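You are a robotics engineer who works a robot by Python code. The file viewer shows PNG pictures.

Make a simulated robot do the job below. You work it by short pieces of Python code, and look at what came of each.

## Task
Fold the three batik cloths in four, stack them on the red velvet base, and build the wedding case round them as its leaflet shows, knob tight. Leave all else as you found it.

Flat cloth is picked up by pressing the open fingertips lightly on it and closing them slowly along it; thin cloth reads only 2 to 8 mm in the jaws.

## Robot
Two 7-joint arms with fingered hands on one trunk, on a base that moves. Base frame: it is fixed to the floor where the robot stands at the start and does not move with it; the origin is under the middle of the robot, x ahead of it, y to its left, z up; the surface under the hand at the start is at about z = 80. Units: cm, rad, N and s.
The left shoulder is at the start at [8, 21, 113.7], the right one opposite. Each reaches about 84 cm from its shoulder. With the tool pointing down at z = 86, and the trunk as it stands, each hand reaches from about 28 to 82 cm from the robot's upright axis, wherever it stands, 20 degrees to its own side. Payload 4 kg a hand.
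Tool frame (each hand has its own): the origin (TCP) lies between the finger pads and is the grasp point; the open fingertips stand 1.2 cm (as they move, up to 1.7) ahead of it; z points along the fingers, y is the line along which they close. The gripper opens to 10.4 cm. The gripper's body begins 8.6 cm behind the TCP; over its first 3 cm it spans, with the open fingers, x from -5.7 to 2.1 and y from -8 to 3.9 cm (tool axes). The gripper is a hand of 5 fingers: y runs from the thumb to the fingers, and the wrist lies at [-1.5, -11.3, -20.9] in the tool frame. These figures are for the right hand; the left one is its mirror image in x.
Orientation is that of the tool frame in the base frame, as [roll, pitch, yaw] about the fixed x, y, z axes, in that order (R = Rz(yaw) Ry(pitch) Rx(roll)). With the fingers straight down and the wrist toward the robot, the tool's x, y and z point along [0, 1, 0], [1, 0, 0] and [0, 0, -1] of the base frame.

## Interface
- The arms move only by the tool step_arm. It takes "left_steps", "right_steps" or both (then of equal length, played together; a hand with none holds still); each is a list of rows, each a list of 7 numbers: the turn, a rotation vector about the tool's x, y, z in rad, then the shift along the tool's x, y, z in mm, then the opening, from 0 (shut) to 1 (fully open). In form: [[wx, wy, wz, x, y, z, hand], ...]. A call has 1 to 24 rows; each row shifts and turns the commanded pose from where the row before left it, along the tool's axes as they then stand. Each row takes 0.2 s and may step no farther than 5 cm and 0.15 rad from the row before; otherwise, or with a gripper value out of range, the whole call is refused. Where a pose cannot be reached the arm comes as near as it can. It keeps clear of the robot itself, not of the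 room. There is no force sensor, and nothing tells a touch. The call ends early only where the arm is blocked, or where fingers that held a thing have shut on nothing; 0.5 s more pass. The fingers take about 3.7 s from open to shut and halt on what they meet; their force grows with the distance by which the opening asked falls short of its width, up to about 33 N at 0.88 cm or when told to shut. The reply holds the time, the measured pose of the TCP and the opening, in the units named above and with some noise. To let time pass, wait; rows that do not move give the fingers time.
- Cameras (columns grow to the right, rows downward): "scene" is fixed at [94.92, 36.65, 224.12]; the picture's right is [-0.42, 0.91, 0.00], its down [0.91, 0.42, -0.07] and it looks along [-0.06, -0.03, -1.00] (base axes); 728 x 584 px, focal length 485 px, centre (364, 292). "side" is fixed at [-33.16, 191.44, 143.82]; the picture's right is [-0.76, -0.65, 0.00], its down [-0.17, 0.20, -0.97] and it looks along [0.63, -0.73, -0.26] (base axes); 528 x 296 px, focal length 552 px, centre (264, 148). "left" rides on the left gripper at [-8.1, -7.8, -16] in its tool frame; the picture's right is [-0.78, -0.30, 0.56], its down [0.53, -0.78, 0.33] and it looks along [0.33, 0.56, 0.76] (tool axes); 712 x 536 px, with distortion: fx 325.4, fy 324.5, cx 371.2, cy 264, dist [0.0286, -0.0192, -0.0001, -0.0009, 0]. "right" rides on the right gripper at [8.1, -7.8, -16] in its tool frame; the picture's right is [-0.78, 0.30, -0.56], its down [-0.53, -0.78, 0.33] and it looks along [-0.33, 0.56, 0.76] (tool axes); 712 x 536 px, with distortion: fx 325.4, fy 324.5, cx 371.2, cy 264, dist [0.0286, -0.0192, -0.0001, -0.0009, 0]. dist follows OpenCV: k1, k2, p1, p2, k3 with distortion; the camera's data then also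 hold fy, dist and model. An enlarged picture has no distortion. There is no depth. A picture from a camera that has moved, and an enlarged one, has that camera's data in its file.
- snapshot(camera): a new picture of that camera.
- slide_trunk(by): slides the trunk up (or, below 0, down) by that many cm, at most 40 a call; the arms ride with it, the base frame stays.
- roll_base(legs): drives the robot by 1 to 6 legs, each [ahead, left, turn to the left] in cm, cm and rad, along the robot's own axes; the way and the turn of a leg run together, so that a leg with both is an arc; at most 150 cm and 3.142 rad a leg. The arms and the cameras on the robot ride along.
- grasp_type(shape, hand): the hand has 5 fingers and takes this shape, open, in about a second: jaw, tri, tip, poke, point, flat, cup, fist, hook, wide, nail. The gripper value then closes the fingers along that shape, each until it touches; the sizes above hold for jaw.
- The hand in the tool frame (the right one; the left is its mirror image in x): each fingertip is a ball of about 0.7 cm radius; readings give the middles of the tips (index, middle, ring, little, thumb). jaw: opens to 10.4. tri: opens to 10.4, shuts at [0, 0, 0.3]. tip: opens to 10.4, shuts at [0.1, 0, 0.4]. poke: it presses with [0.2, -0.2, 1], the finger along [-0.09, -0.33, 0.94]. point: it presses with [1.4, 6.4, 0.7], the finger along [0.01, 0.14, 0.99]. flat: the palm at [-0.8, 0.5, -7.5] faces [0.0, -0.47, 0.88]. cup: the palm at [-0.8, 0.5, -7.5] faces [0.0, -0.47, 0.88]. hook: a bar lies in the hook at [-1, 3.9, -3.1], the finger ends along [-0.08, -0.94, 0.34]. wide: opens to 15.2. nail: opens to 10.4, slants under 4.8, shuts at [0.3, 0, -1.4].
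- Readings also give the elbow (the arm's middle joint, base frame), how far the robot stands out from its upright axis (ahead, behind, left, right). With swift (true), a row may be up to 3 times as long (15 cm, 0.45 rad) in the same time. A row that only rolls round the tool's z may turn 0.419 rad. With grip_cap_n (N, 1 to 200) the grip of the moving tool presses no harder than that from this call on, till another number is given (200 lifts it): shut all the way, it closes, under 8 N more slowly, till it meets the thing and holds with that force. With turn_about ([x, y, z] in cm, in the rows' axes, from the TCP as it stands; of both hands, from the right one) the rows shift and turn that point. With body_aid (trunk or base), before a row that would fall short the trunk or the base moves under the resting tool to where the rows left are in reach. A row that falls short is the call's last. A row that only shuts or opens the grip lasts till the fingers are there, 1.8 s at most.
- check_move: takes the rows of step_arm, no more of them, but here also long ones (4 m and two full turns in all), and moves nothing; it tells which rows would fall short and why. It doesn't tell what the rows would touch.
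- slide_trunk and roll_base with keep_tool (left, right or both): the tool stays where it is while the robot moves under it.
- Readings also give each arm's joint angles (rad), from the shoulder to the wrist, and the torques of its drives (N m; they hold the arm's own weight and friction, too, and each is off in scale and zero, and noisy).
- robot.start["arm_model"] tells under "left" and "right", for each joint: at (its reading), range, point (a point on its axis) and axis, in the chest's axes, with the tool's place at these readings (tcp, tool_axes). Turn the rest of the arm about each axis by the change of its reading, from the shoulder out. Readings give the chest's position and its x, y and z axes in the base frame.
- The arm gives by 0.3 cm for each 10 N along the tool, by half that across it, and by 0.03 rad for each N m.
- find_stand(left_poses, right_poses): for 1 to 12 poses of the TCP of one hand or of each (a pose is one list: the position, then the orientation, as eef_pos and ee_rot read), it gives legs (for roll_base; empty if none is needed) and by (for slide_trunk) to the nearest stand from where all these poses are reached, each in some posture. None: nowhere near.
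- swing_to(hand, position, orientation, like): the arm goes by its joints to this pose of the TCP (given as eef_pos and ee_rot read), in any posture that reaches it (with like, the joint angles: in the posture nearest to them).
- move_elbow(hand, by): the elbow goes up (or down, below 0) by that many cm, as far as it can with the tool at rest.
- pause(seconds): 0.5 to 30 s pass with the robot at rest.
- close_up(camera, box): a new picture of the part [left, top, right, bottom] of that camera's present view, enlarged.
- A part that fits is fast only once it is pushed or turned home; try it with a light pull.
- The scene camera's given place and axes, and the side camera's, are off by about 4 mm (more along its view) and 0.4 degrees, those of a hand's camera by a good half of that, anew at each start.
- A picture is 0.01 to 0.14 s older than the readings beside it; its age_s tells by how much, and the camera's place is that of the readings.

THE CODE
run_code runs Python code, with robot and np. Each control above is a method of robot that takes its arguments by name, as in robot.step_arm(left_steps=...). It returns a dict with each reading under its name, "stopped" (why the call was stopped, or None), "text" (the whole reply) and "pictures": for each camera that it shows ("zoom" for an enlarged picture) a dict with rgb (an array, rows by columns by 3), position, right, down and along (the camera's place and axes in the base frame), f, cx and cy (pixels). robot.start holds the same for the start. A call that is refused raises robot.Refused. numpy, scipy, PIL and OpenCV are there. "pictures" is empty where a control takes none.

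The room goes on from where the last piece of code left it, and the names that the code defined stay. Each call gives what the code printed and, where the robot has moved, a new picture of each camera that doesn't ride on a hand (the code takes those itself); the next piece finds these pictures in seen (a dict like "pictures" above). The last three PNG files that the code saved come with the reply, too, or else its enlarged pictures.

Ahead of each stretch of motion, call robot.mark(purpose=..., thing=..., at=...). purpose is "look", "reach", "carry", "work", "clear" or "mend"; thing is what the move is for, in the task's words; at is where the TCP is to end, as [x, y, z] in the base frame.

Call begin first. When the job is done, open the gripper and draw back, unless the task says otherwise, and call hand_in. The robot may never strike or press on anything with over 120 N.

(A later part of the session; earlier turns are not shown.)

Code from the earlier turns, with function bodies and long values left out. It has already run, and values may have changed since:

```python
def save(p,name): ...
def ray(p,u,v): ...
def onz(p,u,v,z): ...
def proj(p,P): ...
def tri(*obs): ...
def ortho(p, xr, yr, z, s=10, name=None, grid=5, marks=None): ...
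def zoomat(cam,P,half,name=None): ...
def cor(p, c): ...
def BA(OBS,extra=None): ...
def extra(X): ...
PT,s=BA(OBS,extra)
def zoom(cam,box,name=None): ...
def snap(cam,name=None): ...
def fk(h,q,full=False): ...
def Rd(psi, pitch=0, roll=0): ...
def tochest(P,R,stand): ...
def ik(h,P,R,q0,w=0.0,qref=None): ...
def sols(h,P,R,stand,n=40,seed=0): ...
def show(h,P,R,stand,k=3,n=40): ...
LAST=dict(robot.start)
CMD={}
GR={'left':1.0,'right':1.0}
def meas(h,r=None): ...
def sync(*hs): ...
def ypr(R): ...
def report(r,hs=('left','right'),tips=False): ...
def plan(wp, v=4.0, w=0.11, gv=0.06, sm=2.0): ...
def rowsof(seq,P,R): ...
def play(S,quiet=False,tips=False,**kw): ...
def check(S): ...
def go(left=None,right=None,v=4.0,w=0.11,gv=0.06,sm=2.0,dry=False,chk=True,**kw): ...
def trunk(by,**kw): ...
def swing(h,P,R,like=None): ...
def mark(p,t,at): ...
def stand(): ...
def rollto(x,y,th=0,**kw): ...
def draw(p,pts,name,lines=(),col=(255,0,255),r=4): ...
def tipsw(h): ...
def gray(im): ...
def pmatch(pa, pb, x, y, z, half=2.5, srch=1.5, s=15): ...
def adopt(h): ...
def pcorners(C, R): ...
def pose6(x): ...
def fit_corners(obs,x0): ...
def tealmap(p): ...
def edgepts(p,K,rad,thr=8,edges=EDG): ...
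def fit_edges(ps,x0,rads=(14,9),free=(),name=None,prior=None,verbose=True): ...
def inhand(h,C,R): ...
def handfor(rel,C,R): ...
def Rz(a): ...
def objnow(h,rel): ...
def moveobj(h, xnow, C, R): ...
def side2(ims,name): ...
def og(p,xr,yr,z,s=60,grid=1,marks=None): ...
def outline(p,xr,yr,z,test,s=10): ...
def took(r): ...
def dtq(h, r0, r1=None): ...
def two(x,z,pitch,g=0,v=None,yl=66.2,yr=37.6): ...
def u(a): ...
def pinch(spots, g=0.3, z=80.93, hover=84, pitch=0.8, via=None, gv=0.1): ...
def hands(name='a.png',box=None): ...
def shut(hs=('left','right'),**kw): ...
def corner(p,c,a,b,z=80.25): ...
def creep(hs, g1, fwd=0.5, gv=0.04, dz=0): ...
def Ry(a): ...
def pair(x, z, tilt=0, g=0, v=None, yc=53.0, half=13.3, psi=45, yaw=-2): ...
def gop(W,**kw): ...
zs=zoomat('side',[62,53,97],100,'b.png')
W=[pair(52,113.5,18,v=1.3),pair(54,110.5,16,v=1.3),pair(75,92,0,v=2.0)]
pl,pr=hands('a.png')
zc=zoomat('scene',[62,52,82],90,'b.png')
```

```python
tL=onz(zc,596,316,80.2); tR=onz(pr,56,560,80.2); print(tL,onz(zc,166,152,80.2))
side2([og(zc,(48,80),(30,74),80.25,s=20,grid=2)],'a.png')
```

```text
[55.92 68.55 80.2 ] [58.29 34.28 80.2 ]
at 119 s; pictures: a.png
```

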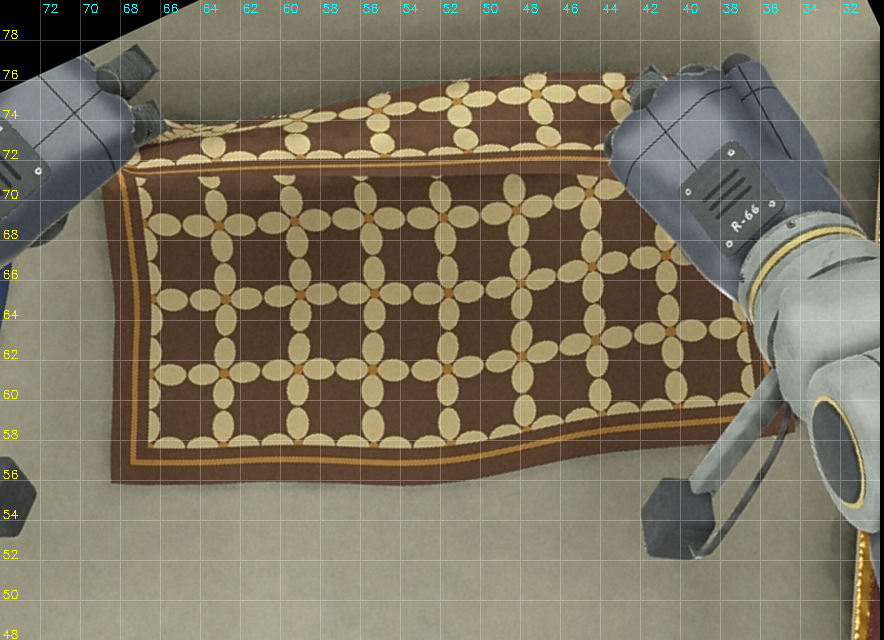

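```python
W=[pair(70,92,-5,v=1.8,yc=52.3,yaw=0),pair(64.3,88.3,-10,v=1.8,yc=51.6,yaw=2),pair(60.9,83.6,-12,v=1.2,yc=51.3,yaw=2.1)]
mark('work','brown batik cloth, first fold',W[-1][1][0])
gop(W,sm=2)
pl,pr=hands('a.png'); zc=zoomat('scene',[64,52,82],90,'b.png'); zs=zoomat('side',[62,55,82],70,'c.png')
```

```text
{"left joints allow a turn about the tool's z of": [1.047, -2.443], "right joints allow a turn about the tool's z of": [0.175, -0.873]}
l t122.1 [60.38 64.53 83.54] ypr [-43.32   6.72  -8.42] err [-0.03 -0.06 -0.06] [ 0.23  0.12 -0.1 ] w 0.0 q [ 0.41  0.43 -0.73  1.13  0.69 -1.07 -0.59] el [27.7, 81.7, 106.8]
r t122.1 [61.38 38.   83.49] ypr [47.32  6.5   8.42] err [-0.01 -0.01 -0.11] [-0.07 -0.05 -0.1 ] w 0.0 q [ 0.77  0.91 -1.7   1.02  1.5  -0.76 -0.65] el [33.4, 16.0, 116.5]
at 122 s; pictures: scene, side, a.png, b.png, c.png
```

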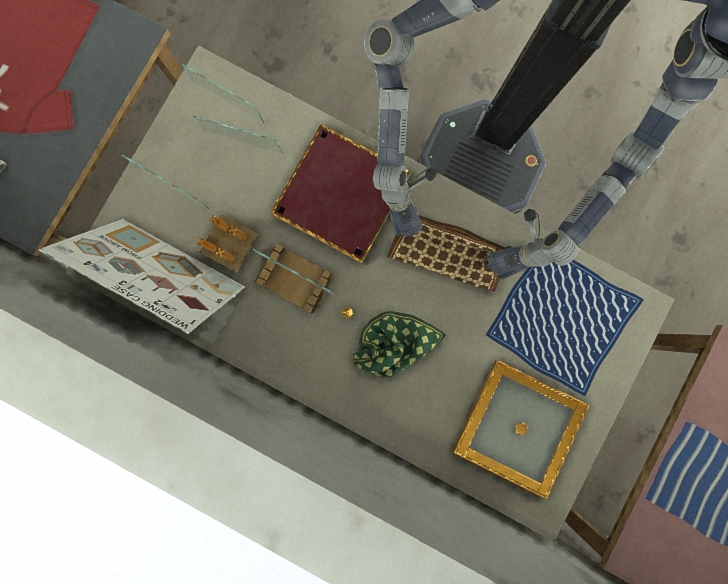

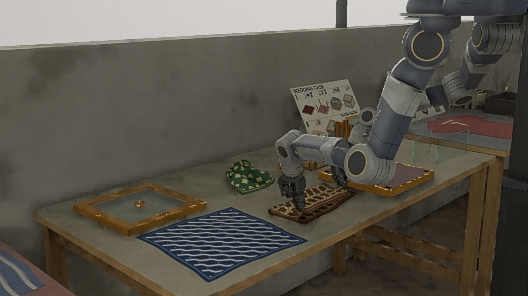

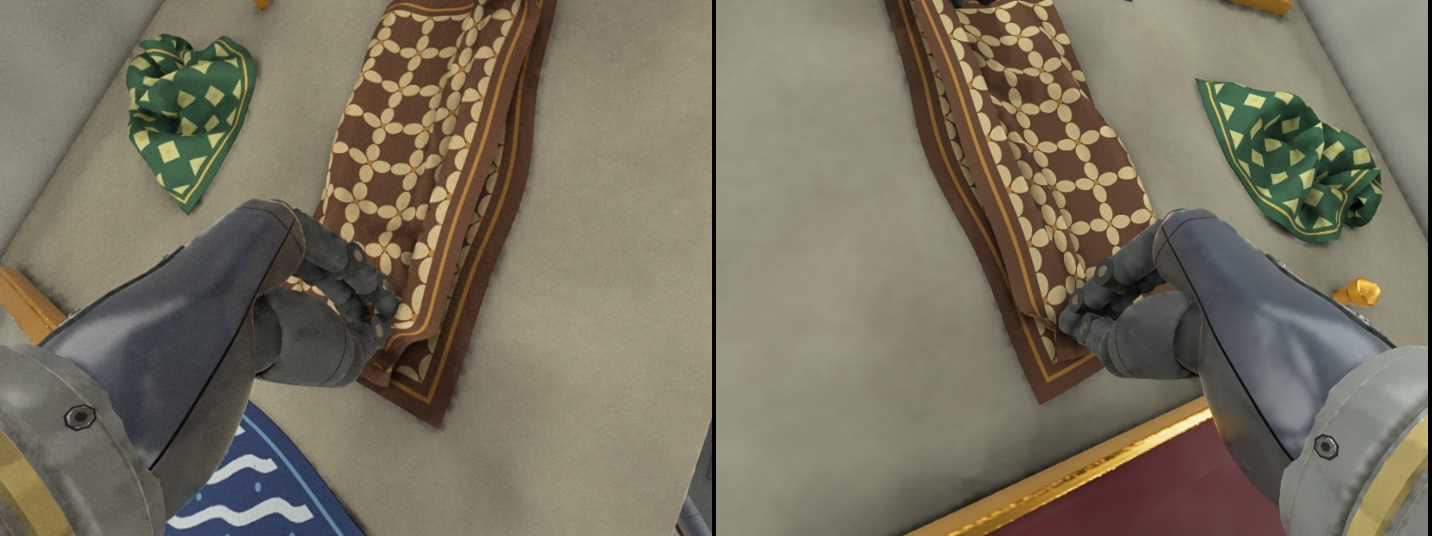

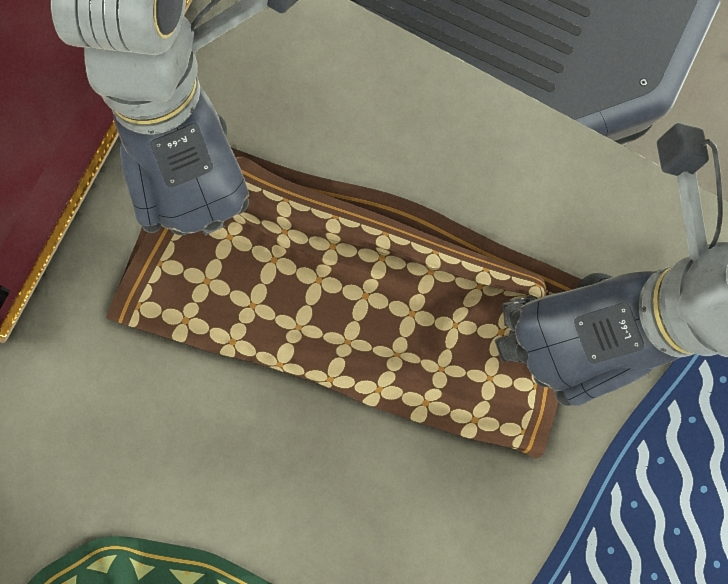

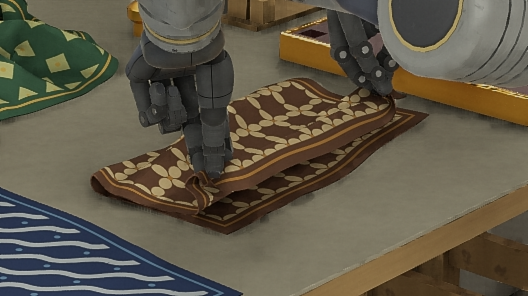

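```python
W=[pair(60.5,82.2,-10,v=0.8,yc=51.3,yaw=2.1),pair(60.5,82.2,-10,g=0.3,yc=51.3,yaw=2.1)]
gop(W,sm=1,gv=0.05)
mark('clear','brown batik cloth',[61,38,88])
gop([pair(60.5,88,-3,g=0.5,v=2,yc=51.3,yaw=2.1)],sm=1.5)
pl,pr=hands('a.png'); zc=zoomat('scene',[64,52,82],90)
side2([og(zc,(50,80),(30,74),80.4,s=20,grid=2)],'b.png')
```

```text
{"left joints allow a turn about the tool's z of": [1.047, -2.443], "right joints allow a turn about the tool's z of": [0.175, -0.873]}
l t125.2 [60.02 64.55 82.18] ypr [-43.22   5.32  -7.08] err [ 0.01 -0.04 -0.02] [ 0.18  0.18 -0.13] w 2.92 q [ 0.43  0.39 -0.73  1.12  0.68 -1.01 -0.63] el [26.6, 81.3, 106.4]
r t125.2 [61.05 37.95 82.16] ypr [47.08  5.21  7.19] err [ 0.06 -0.06 -0.04] [-0.03  0.18 -0.22] w 3.2 q [ 0.79  0.87 -1.7   1.01  1.49 -0.71 -0.69] el [32.5, 16.1, 115.6]
{"left joints allow a turn about the tool's z of": [1.92, -3.142], "right joints allow a turn about the tool's z of": [3.491, -1.745]}
l t127.0 [59.95 64.58 88.01] ypr [-42.81   0.61  -2.18] err [-0.06 -0.01  0.01] [0.29 0.39 0.05] w 5.0 q [ 0.5   0.3  -0.73  1.39  0.57 -1.09 -0.6 ] el [24.0, 80.7, 105.7]
r t127.0 [61.07 37.93 87.99] ypr [46.89  0.38  2.18] err [ 0.08 -0.08 -0.01] [-0.15  0.22 -0.17] w 5.08 q [ 0.95  0.95 -1.78  1.29  1.35 -0.66 -0.52] el [30.5, 12.9, 117.7]
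at 127 s; pictures: scene, side, a.png, b.png
```

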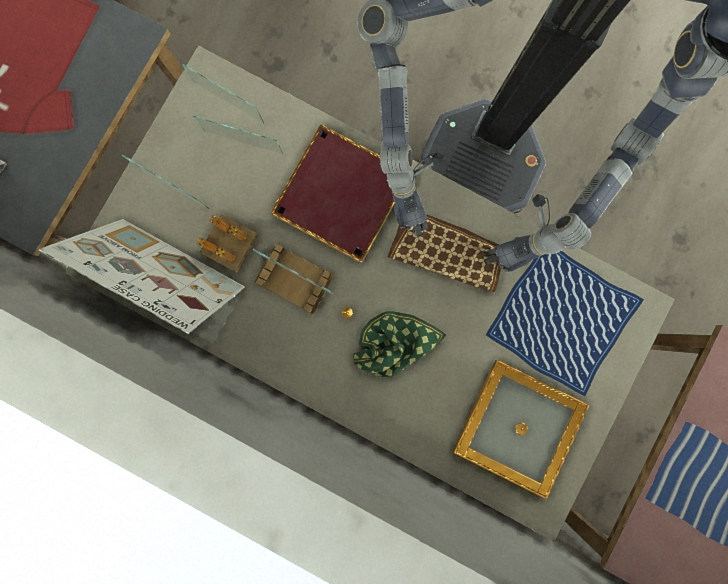

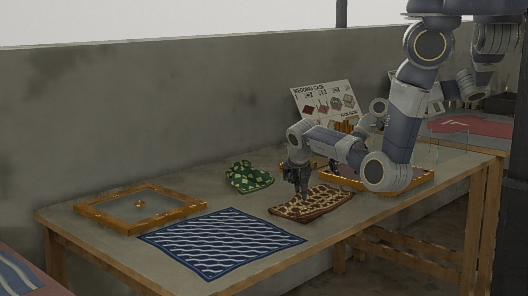

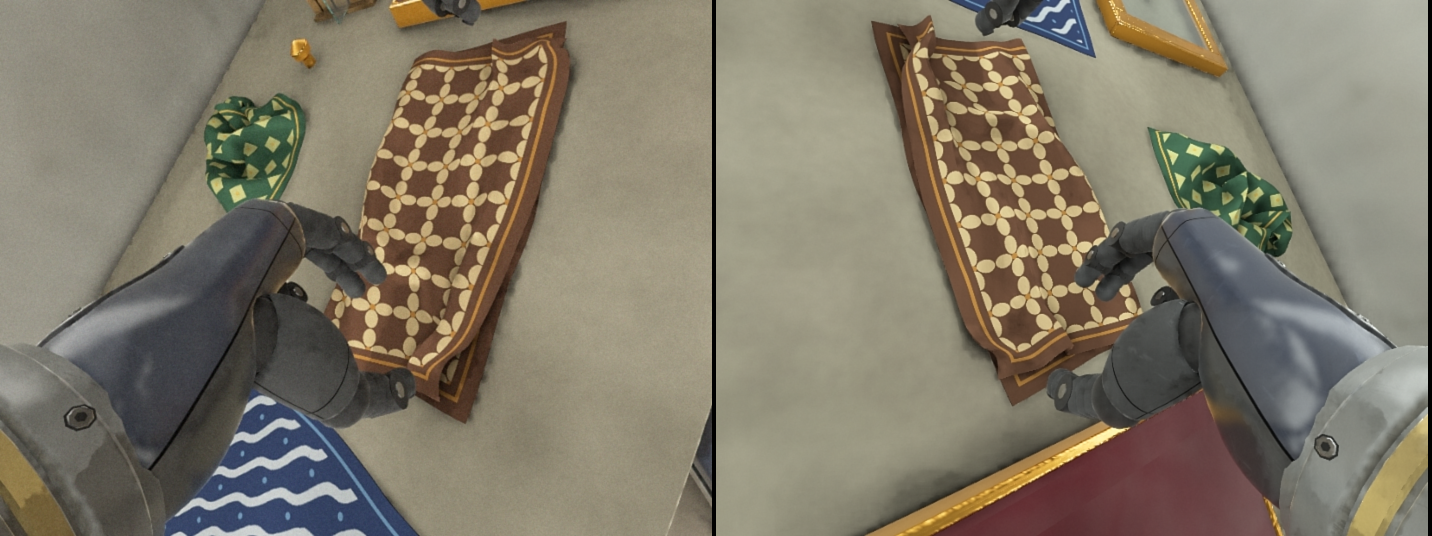

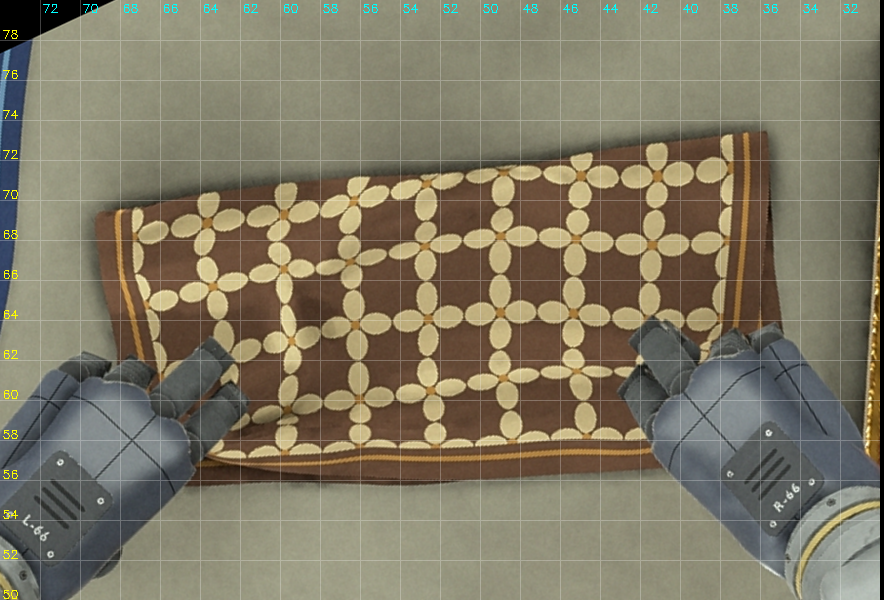

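```python
mark('reach','brown batik cloth, middle of the strip',[63.7,52.1,81.2])
R=Rd(94,2.5)
go(left=[([60,77,92],Rd(-20),0.55),([60,80,93],Rd(-3),0.6),(None,None,None),(None,None,None)],
   right=[([63,48,87],Rd(80,2.5),0.6),([63.7,52.1,84.5],R,0.6,2.5),([63.7,52.1,82.2],R,0.6,1.0),([63.7,52.1,81.15],R,0.6,0.5)],sm=1.5)
print(tipsw('right')[[0,1,4]])
snap('right','a.png'); zs=zoomat('side',[62,52,82],70,'b.png')
```

```text
{"left joints allow a turn about the tool's z of": [3.142, -1.92], "right joints allow a turn about the tool's z of": [0.698, 0.0]}
l t130.7 [59.95 79.89 93.03] ypr [-3.02  0.09  0.11] err [-0.05 -0.11  0.03] [ 0.12  0.09 -0.02] w 6.24 q [ 0.68  0.17 -0.54  1.67  0.19 -1.18 -0.17] el [20.1, 78.9, 105.0]
r t130.7 [63.86 52.17 81.45] ypr [93.92 -1.92  0.23] err [0.16 0.07 0.3 ] [-0.59  0.19 -0.07] w 6.36 q [ 0.05  0.93 -1.3   0.31  1.9  -1.03 -1.76] el [41.4, 30.9, 116.5]
[[62.69 55.92 81.12]
 [64.53 56.07 81.26]
 [64.03 48.19 81.06]]
at 131 s; pictures: scene, side, a.png, b.png
```

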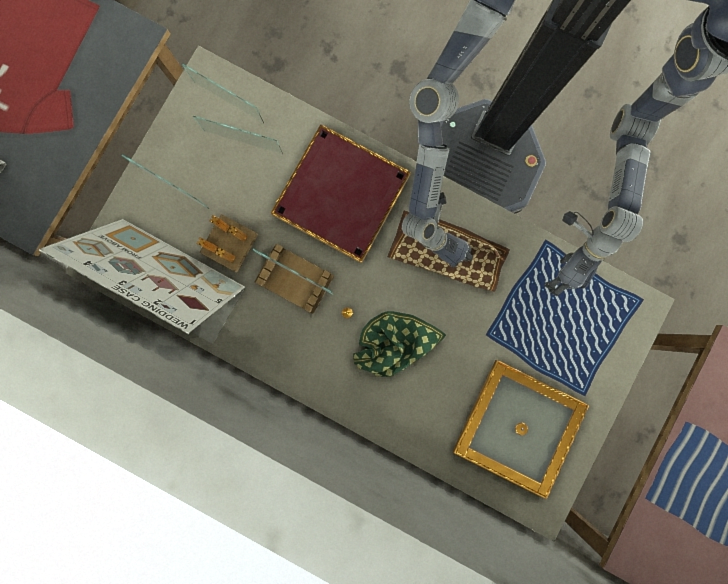

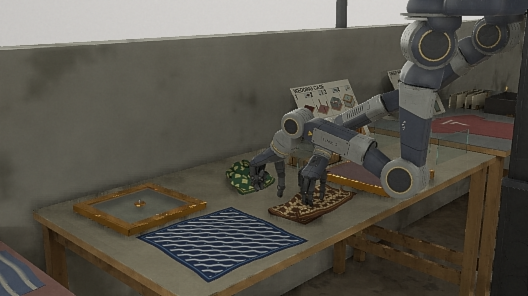

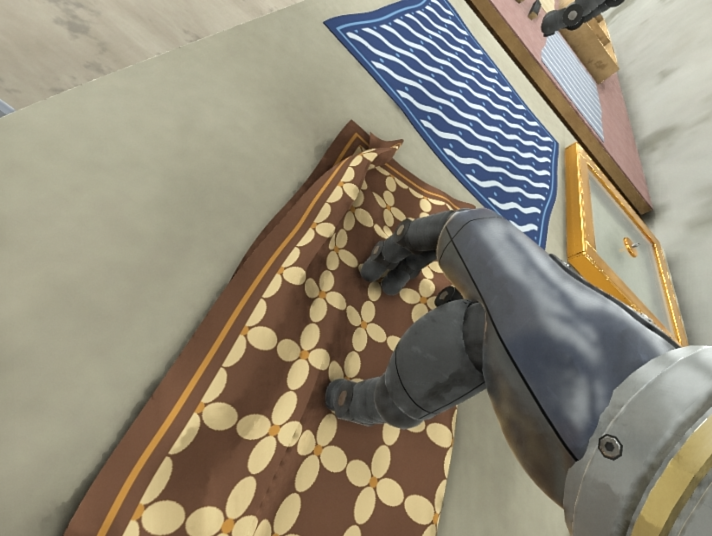

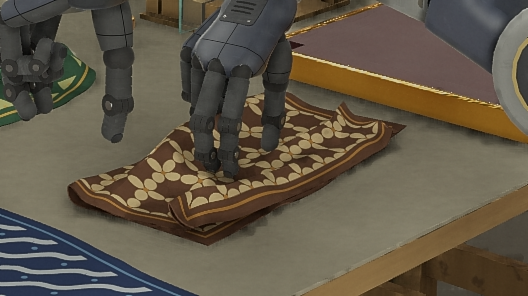

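```python
P,R=CMD['right']
ok=go(right=[(P+2.3*u(94)+[0,0,-0.1],None,0.2)],dry=True)
if ok:
    creep(['right'],0.2,fwd=1.0,dz=-0.1)
    zoom('right',[222,150,532,440],'a.png'); zs=zoomat('side',[62,52,82],70,'b.png')
```

```text
9 rows every row is in reach
right fingertips at the last pose, as now bent (base frame): [[62.4, 58.1, 80.7], [64.2, 58.2, 80.8], [66.2, 53.6, 86.5], [67.4, 53.5, 87.1], [63.7, 50.4, 80.5]]
{"right joints allow a turn about the tool's z of": [0.524, 0.0]}
r t133.3 [63.66 54.33 81.28] ypr [93.98 -2.61  0.23] err [0.11 0.16 0.23] [ 0.1   0.24 -0.01] w 1.8 q [-0.02  0.93 -1.27  0.27  1.92 -1.02 -1.77] el [41.5, 32.4, 116.4]
   tips [[0.78, 1.61, 0.46], [-0.97, 1.62, 0.21], [-2.53, -0.71, -5.78], [-3.65, -0.96, -6.37], [0.0, -1.24, 0.12]] tq [1.27, 12.26, 0.23, 1.44, -0.3, 0.04, -0.07]
at 134 s; pictures: scene, side, a.png, b.png
```

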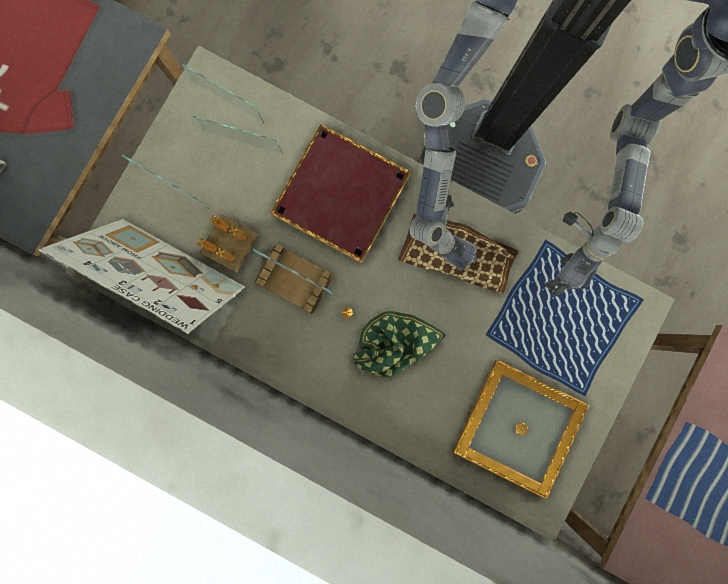

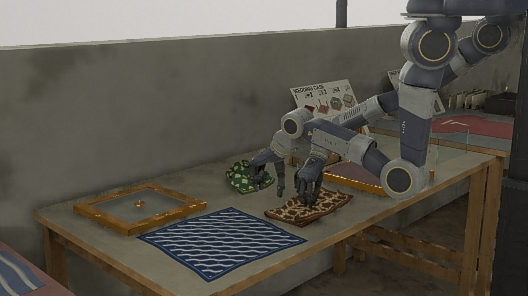

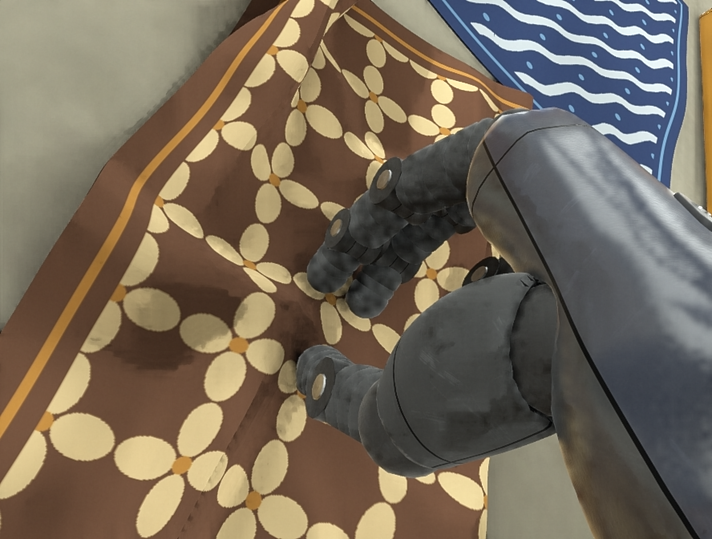

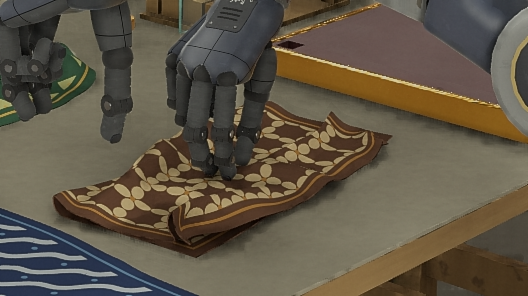

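```python
mark('mend','brown batik cloth, middle of the strip',[63.7,56,81.1])
P,R=CMD['right']
go(right=[(P+[0,0,3],None,0.2,1.5),(P+[0,1.5,9],Rd(94,0.7),1.0,1.5)],sm=1,gv=0.07,chk=False)
trunk(-5.5)
zc=zoomat('scene',[64,55,82],90); pr=snap('right','b.png')
side2([og(zc,(50,80),(34,78),80.5,s=20,grid=2)],'a.png'); report(LAST,['right'],True)
```

```text
{"right joints allow a turn about the tool's z of": [0.524, -0.524]}
r t137.4 [63.64 55.71 89.94] ypr [93.93 -0.72  0.4 ] err [ 0.09  0.04 -0.11] [-0.01  0.4  -0.07] w 9.92 q [ 0.2   1.04 -1.48  0.74  1.82 -1.01 -1.36] el [42.8, 26.9, 119.6]
chest [10.34, 55.17, 129.28] None
r t138.7 [63.6  55.66 84.5 ] ypr [93.93 -0.72  0.29] err [0. 0. 0.] [0. 0. 0.] w 9.88 q [ 0.2   1.05 -1.48  0.74  1.83 -1.01 -1.36] el [42.8, 26.8, 114.1]
   tips [[0.92, 5.81, 0.28], [-0.74, 5.8, 0.39], [-2.52, -0.73, -5.67], [-3.69, -0.89, -6.23], [0.01, -5.98, 0.18]] tq [0.74, 14.98, 3.64, 2.67, 0.83, 0.19, -0.06]
at 139 s; pictures: scene, side, b.png, a.png
```

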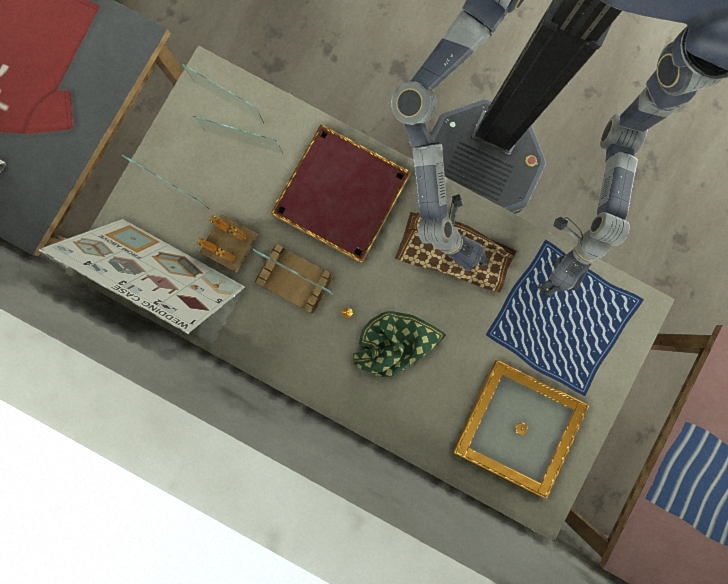

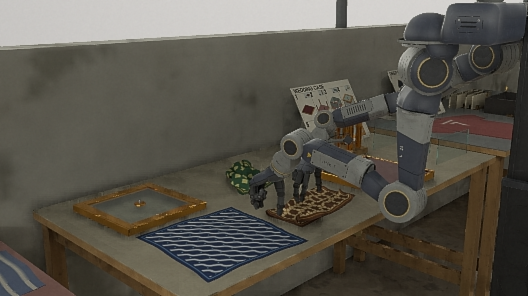

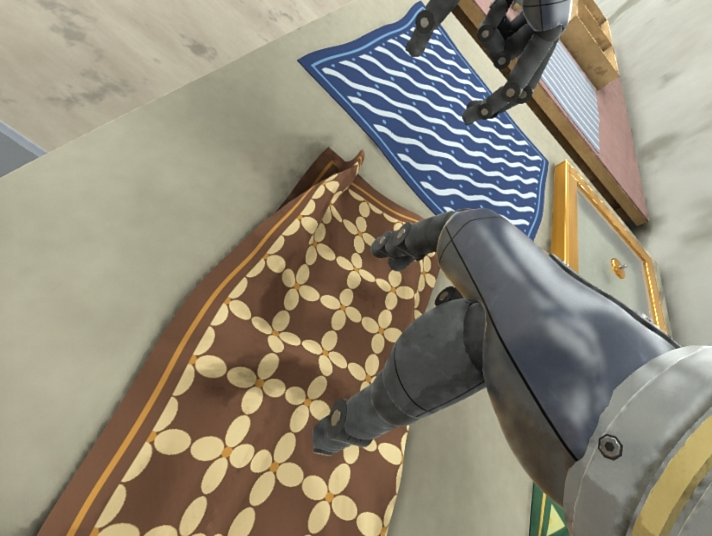

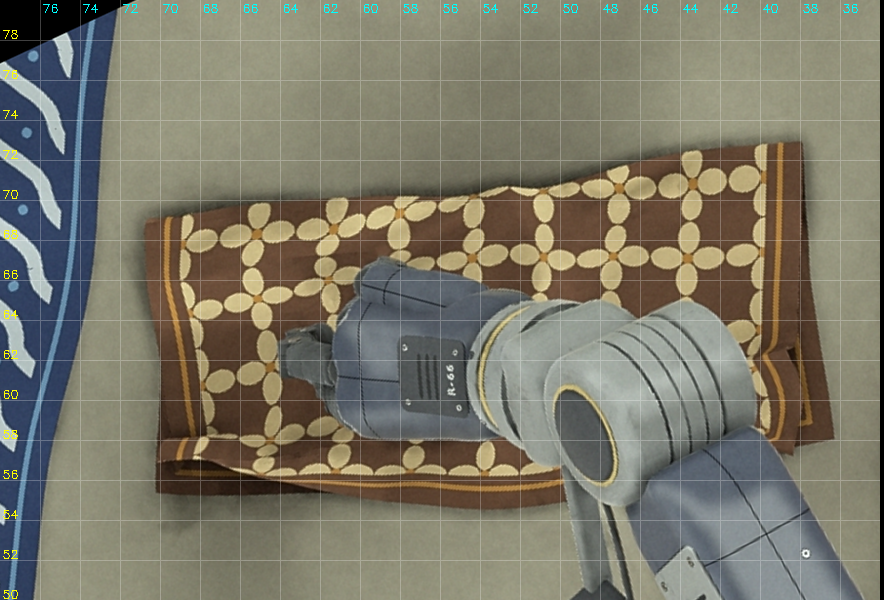

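```python
R=Rd(94,1.0)
go(right=[([62.8,54.0,82.3],R,1.0,1.2),([62.8,54.0,80.92],R,1.0,0.5)],sm=1.5); print(tipsw('right')[[0,1,4]])
creep(['right'],0.55,fwd=0.02,gv=0.045,dz=0.05)
snap('right','a.png'); zs=zoomat('side',[62,52,82],70,'b.png')
```

```text
{"right joints allow a turn about the tool's z of": [0.524, -0.349]}
r t140.4 [62.84 54.03 81.21] ypr [93.99 -1.12 -0.23] err [0.04 0.03 0.29] [ 0.14 -0.22 -0.01] w 9.88 q [ 0.22  0.98 -1.46  0.69  1.81 -0.99 -1.46] el [41.5, 26.6, 112.3]
[[61.52 59.77 81.04]
 [63.2  59.97 80.94]
 [63.13 48.05 80.89]]
{"right joints allow a turn about the tool's z of": [0.524, -0.349]}
r t145.0 [62.95 54.02 81.33] ypr [93.82 -0.61 -0.17] err [ 0.15 -0.03  0.36] [-0.38 -0.2  -0.19] w 5.88 q [ 0.22  0.98 -1.47  0.7   1.81 -0.99 -1.45] el [41.6, 26.6, 112.5]
   tips [[0.89, 3.49, 0.43], [-0.9, 3.71, 0.4], [-2.54, -0.67, -5.74], [-3.67, -0.74, -6.26], [0.01, -3.89, 0.32]] tq [0.38, 10.86, 0.79, 2.3, 0.17, 0.08, -0.11]
at 146 s; pictures: scene, side, a.png, b.png
```

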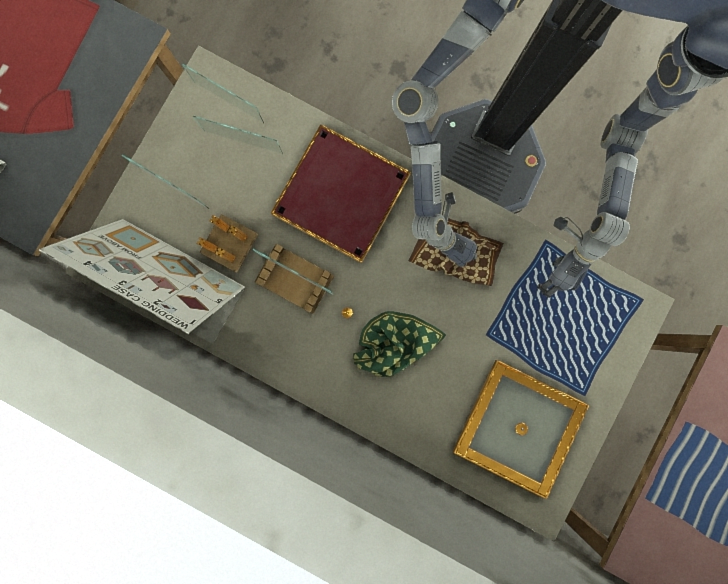

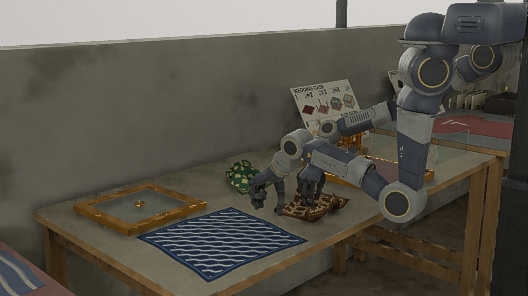

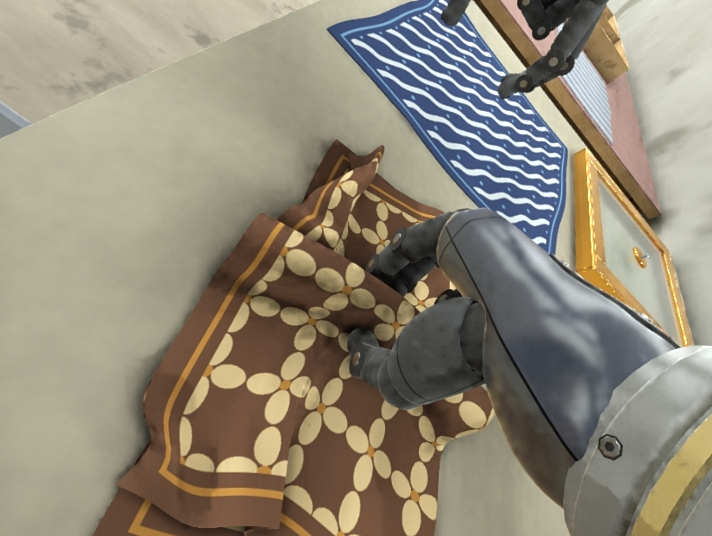

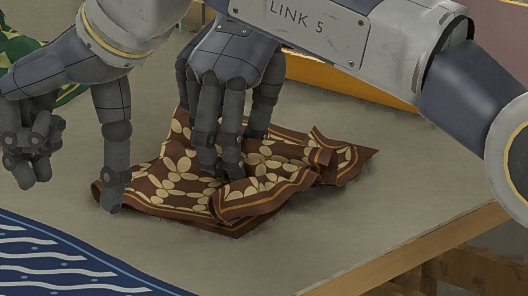

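```python
zoom('right',[222,150,532,440],'a.png')
P,R=CMD['right']
try: go(right=[(P+[0,0,0.15],None,0.0)],gv=0.1,sm=0,tips=True,chk=False)
except RuntimeError: pass
GR['right']=0; shut(['right'])
zoom('right',[222,150,532,440],'b.png'); zc=zoomat('scene',[64,55,82],70,'c.png')
```

```text
{"right joints allow a turn about the tool's z of": [0.524, -0.349]}
r t148.9 [62.96 54.1  81.29] ypr [93.88 -1.12 -0.11] err [0.16 0.05 0.17] [ 0.13 -0.11 -0.13] w 1.12 q [ 0.22  0.98 -1.46  0.7   1.81 -0.99 -1.45] el [41.6, 26.6, 112.4]
   tips [[1.12, 1.31, 0.26], [-0.9, 1.12, 0.29], [-2.5, -0.56, -6.46], [-3.76, -0.44, -6.96], [0.35, -0.51, -0.04]] tq [1.29, 12.54, 1.26, 2.11, -0.1, -0.01, -0.04]
{"right joints allow a turn about the tool's z of": [0.524, -0.349]}
r t149.9 [63.01 54.1  81.35] ypr [93.88 -1.12 -0.17] err [0.21 0.05 0.23] [ 0.13 -0.16 -0.13] w 0.72 q [ 0.22  0.98 -1.46  0.69  1.81 -0.99 -1.46] el [41.6, 26.6, 112.4]
   tips [[1.03, 1.37, 0.4], [-0.74, 0.98, 0.33], [-2.56, -0.36, -6.65], [-3.76, -0.44, -6.96], [0.77, -0.36, -0.02]] tq [0.93, 11.39, 1.1, 2.27, -0.16, -0.37, 0.0]
at 150 s; pictures: scene, side, a.png, b.png, c.png
```

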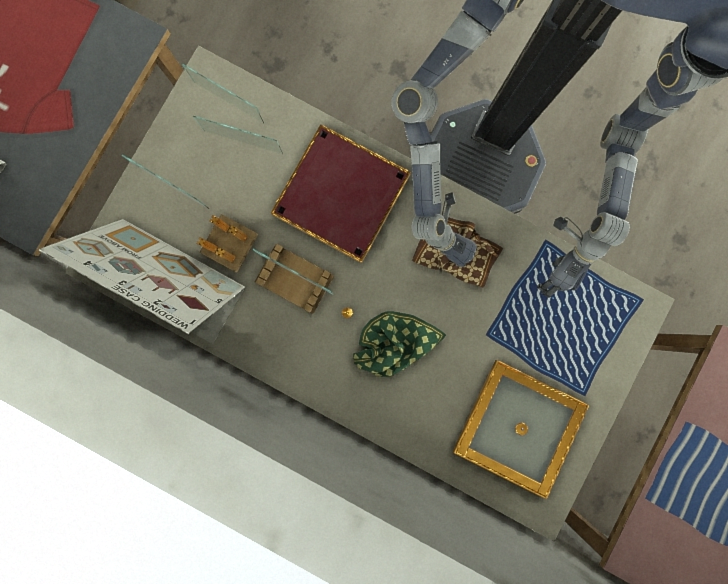

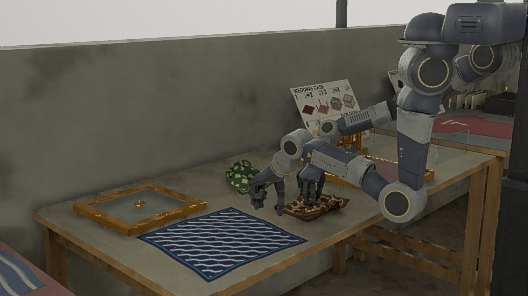

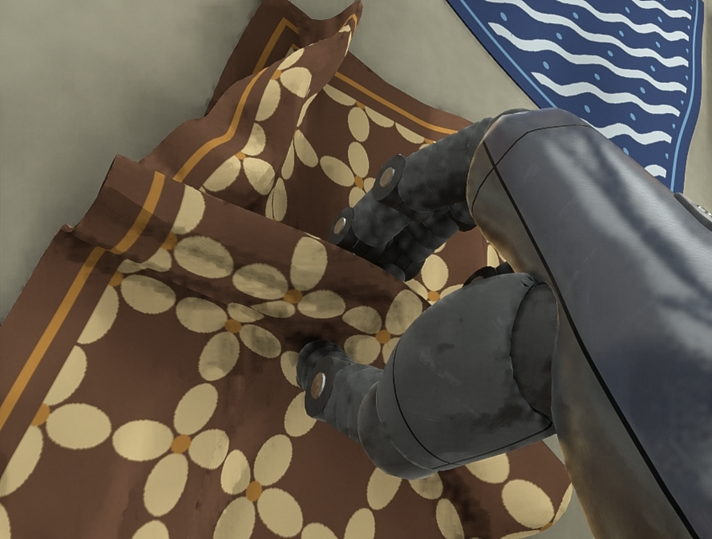

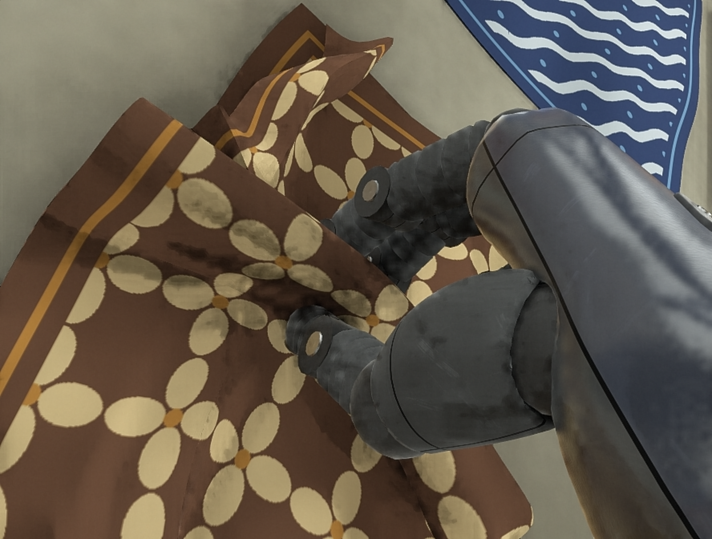

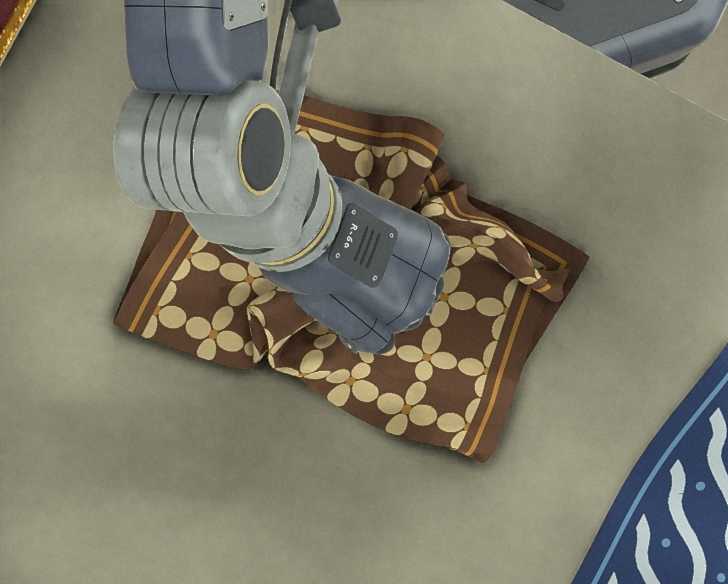

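```python
mark('work','brown batik cloth, second fold',[62.8,54,96])
go(right=[([62.8,54,86],None,0,1.2),([62.8,53,96],Rd(90,0),0,2)],tips=True)
pr=snap('right','a.png'); zs=zoomat('side',[62,53,89],70,'b.png'); pl=snap('left','c.png')
```

```text
{"right joints allow a turn about the tool's z of": [3.84, -1.222]}
r t153.1 [62.83 53.02 95.88] ypr [90.21  0.02 -0.11] err [ 0.03  0.02 -0.12] [-0.02 -0.11  0.21] w 0.52 q [ 0.42  1.22 -1.5   1.14  1.76 -1.09 -1.02] el [42.6, 20.6, 118.9]
   tips [[0.56, 1.42, 0.48], [-0.76, 0.62, 0.25], [-2.56, -0.36, -6.65], [-3.76, -0.44, -6.96], [0.72, -0.27, -0.04]] tq [1.08, 15.2, 5.26, 2.32, 0.74, 0.31, 0.0]
at 154 s; pictures: scene, side, a.png, b.png, c.png
```

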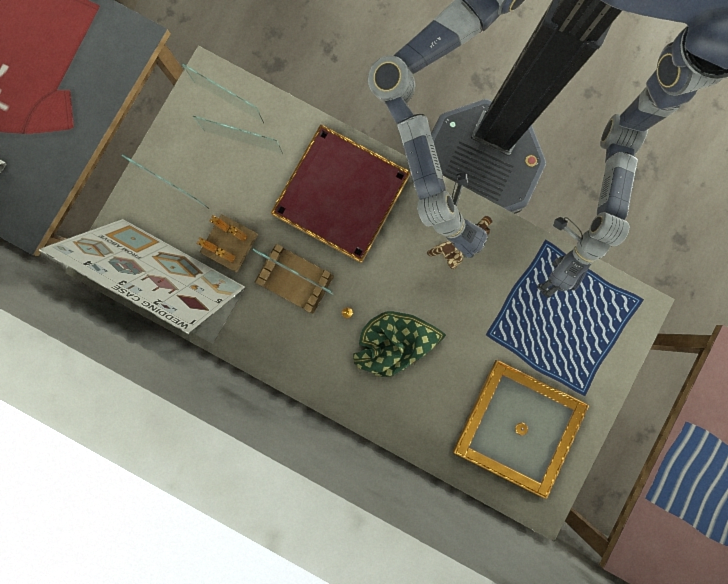

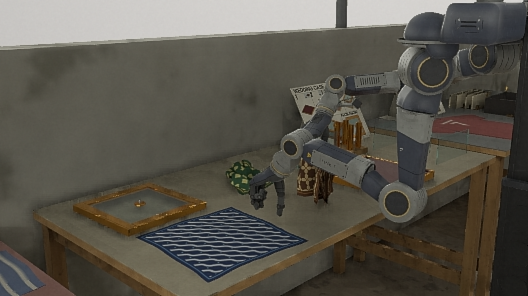

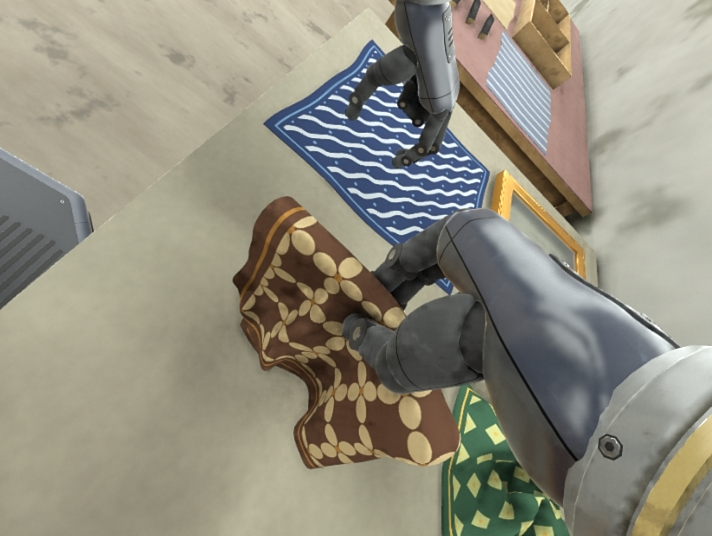

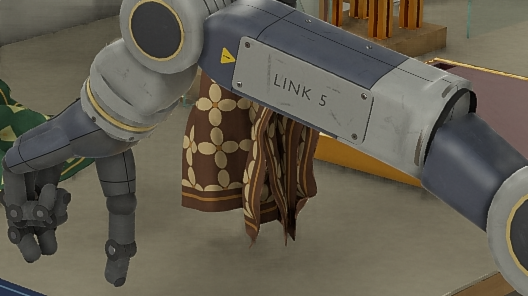

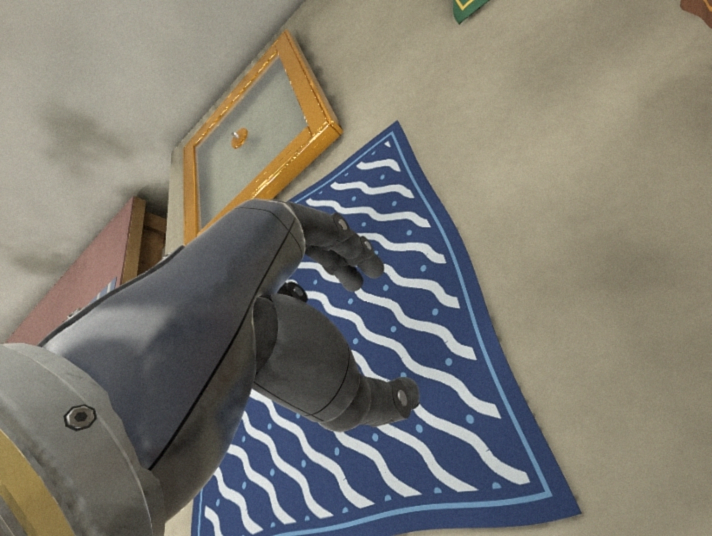

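```python
zc=zoomat('scene',[62,53,92],50,'a.png'); pr=zoom('right',[200,170,500,490],'b.png'); zs=zoomat('side',[62,53,88],44,'c.png')
```

```text
at 154 s; pictures: a.png, b.png, c.png
```

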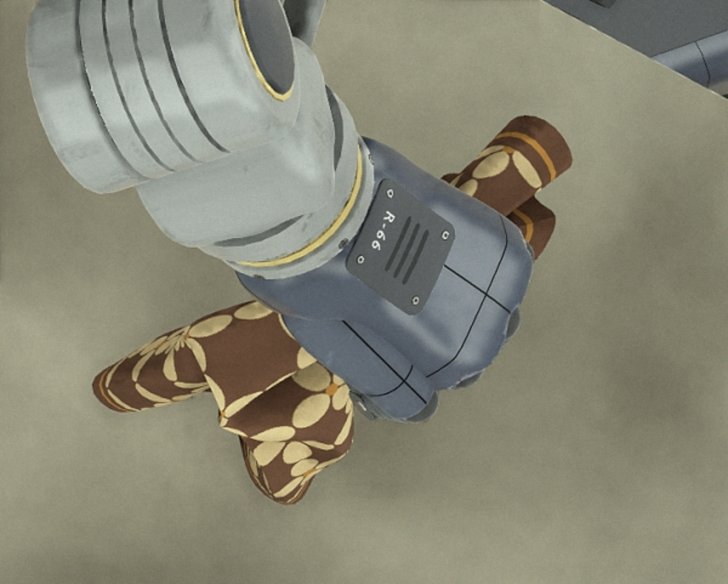

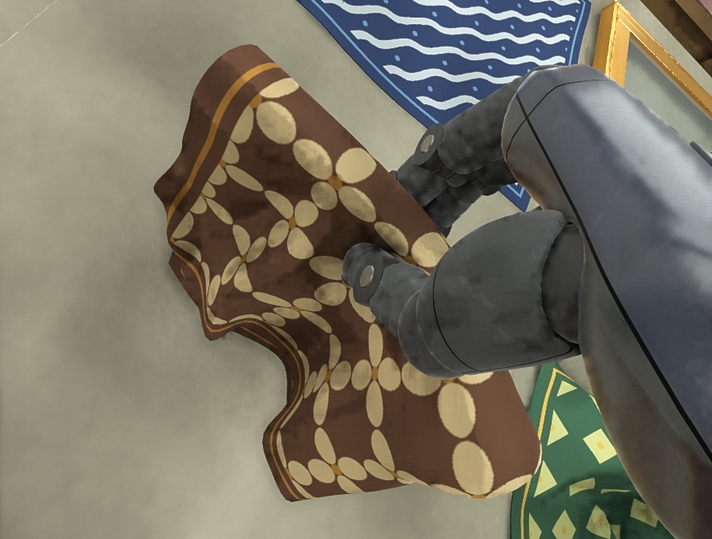

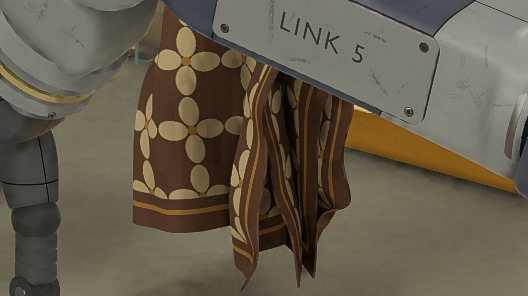

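```python
A=tri((zc,550,135),(pr,245,45)); B=tri((zc,222,420),(pr,540,460)); print(A,B)
print('far right corner',tri((zc,100,400),(pr,290,502)),'far left',tri((zc,285,500),(zs,135,222)),'near',tri((pr,208,337),(zs,312,278)))
d=B[0]-A[0]; print(np.degrees(np.arctan2(d[1],d[0])),np.linalg.norm(d),(A[0]+B[0])/2-meas('right')[0])
BC=(PT['sFR']+PT['sNR']+PT['sNL']+PT['sFL'])/4; print(BC)
```

```text
(array([55.1 , 56.22, 97.4 ]), [0.02, 0.02]) (array([69.87, 49.3 , 97.73]), [0.34, 0.34])
far right corner (array([68.45, 45.93, 84.24]), [0.3, 0.3]) far left (array([68.77, 54.85, 82.72]), [0.07, 0.07]) near (array([61.23, 50.8 , 80.56]), [1.08, 1.08])
-25.10941947194039 16.322433555651862 [-0.35 -0.26  1.68]
[62.17 15.21 82.6 ]
at 154 s; pictures: none, as the robot has not moved
```

```python
BY=-3.42
def bp(dx,dy,z): return np.r_[(BC+Rz(BY)@[dx,dy,0])[:2],z]
def Rt(psi,tilt,head=BY): return Rz(head)@Ry(-tilt)@Rd(psi-head)
W=[([66,36,99.5],Rd(55),0,3),(bp(11.5,0,99),Rt(19,0),0,2.5),(bp(9.5,0,96.3),Rt(19,5),0,1.2),(bp(2,0,89.5),Rt(19,22),0,1.5)]
mark('carry','folded brown batik cloth, to the base',bp(-4.6,0,85))
go(right=W+[(bp(-4.6,0,85),Rt(19,40),0,1.2)],dry=True)
go(right=W,sm=2.5)
pr=snap('right','a.png'); zs=zoomat('side',[62,15,86],60,'b.png'); zc=zoomat('scene',[62,15,84],70,'c.png')
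```

```text
34 rows every row is in reach
right fingertips at the last pose, as now bent (base frame): [[58.8, 16.4, 85.3], [58.3, 14.9, 85.4], [53.6, 13.2, 90.4], [53.6, 12.1, 91.0], [57.2, 16.0, 84.7]]
{"right joints allow a turn about the tool's z of": [2.618, -0.873]}
{"right joints allow a turn about the tool's z of": [0.0, -2.618]}
r t161.2 [64.15 15.01 89.43] ypr [ 20.72 -20.28  -8.62] err [-0.01 -0.08 -0.07] [0.13 0.03 0.2 ] w 0.4 q [ 1.51  0.9  -1.68  1.35  1.52 -0.42 -0.88] el [17.0, 10.5, 110.6]
at 161 s; pictures: scene, side, a.png, b.png, c.png
```

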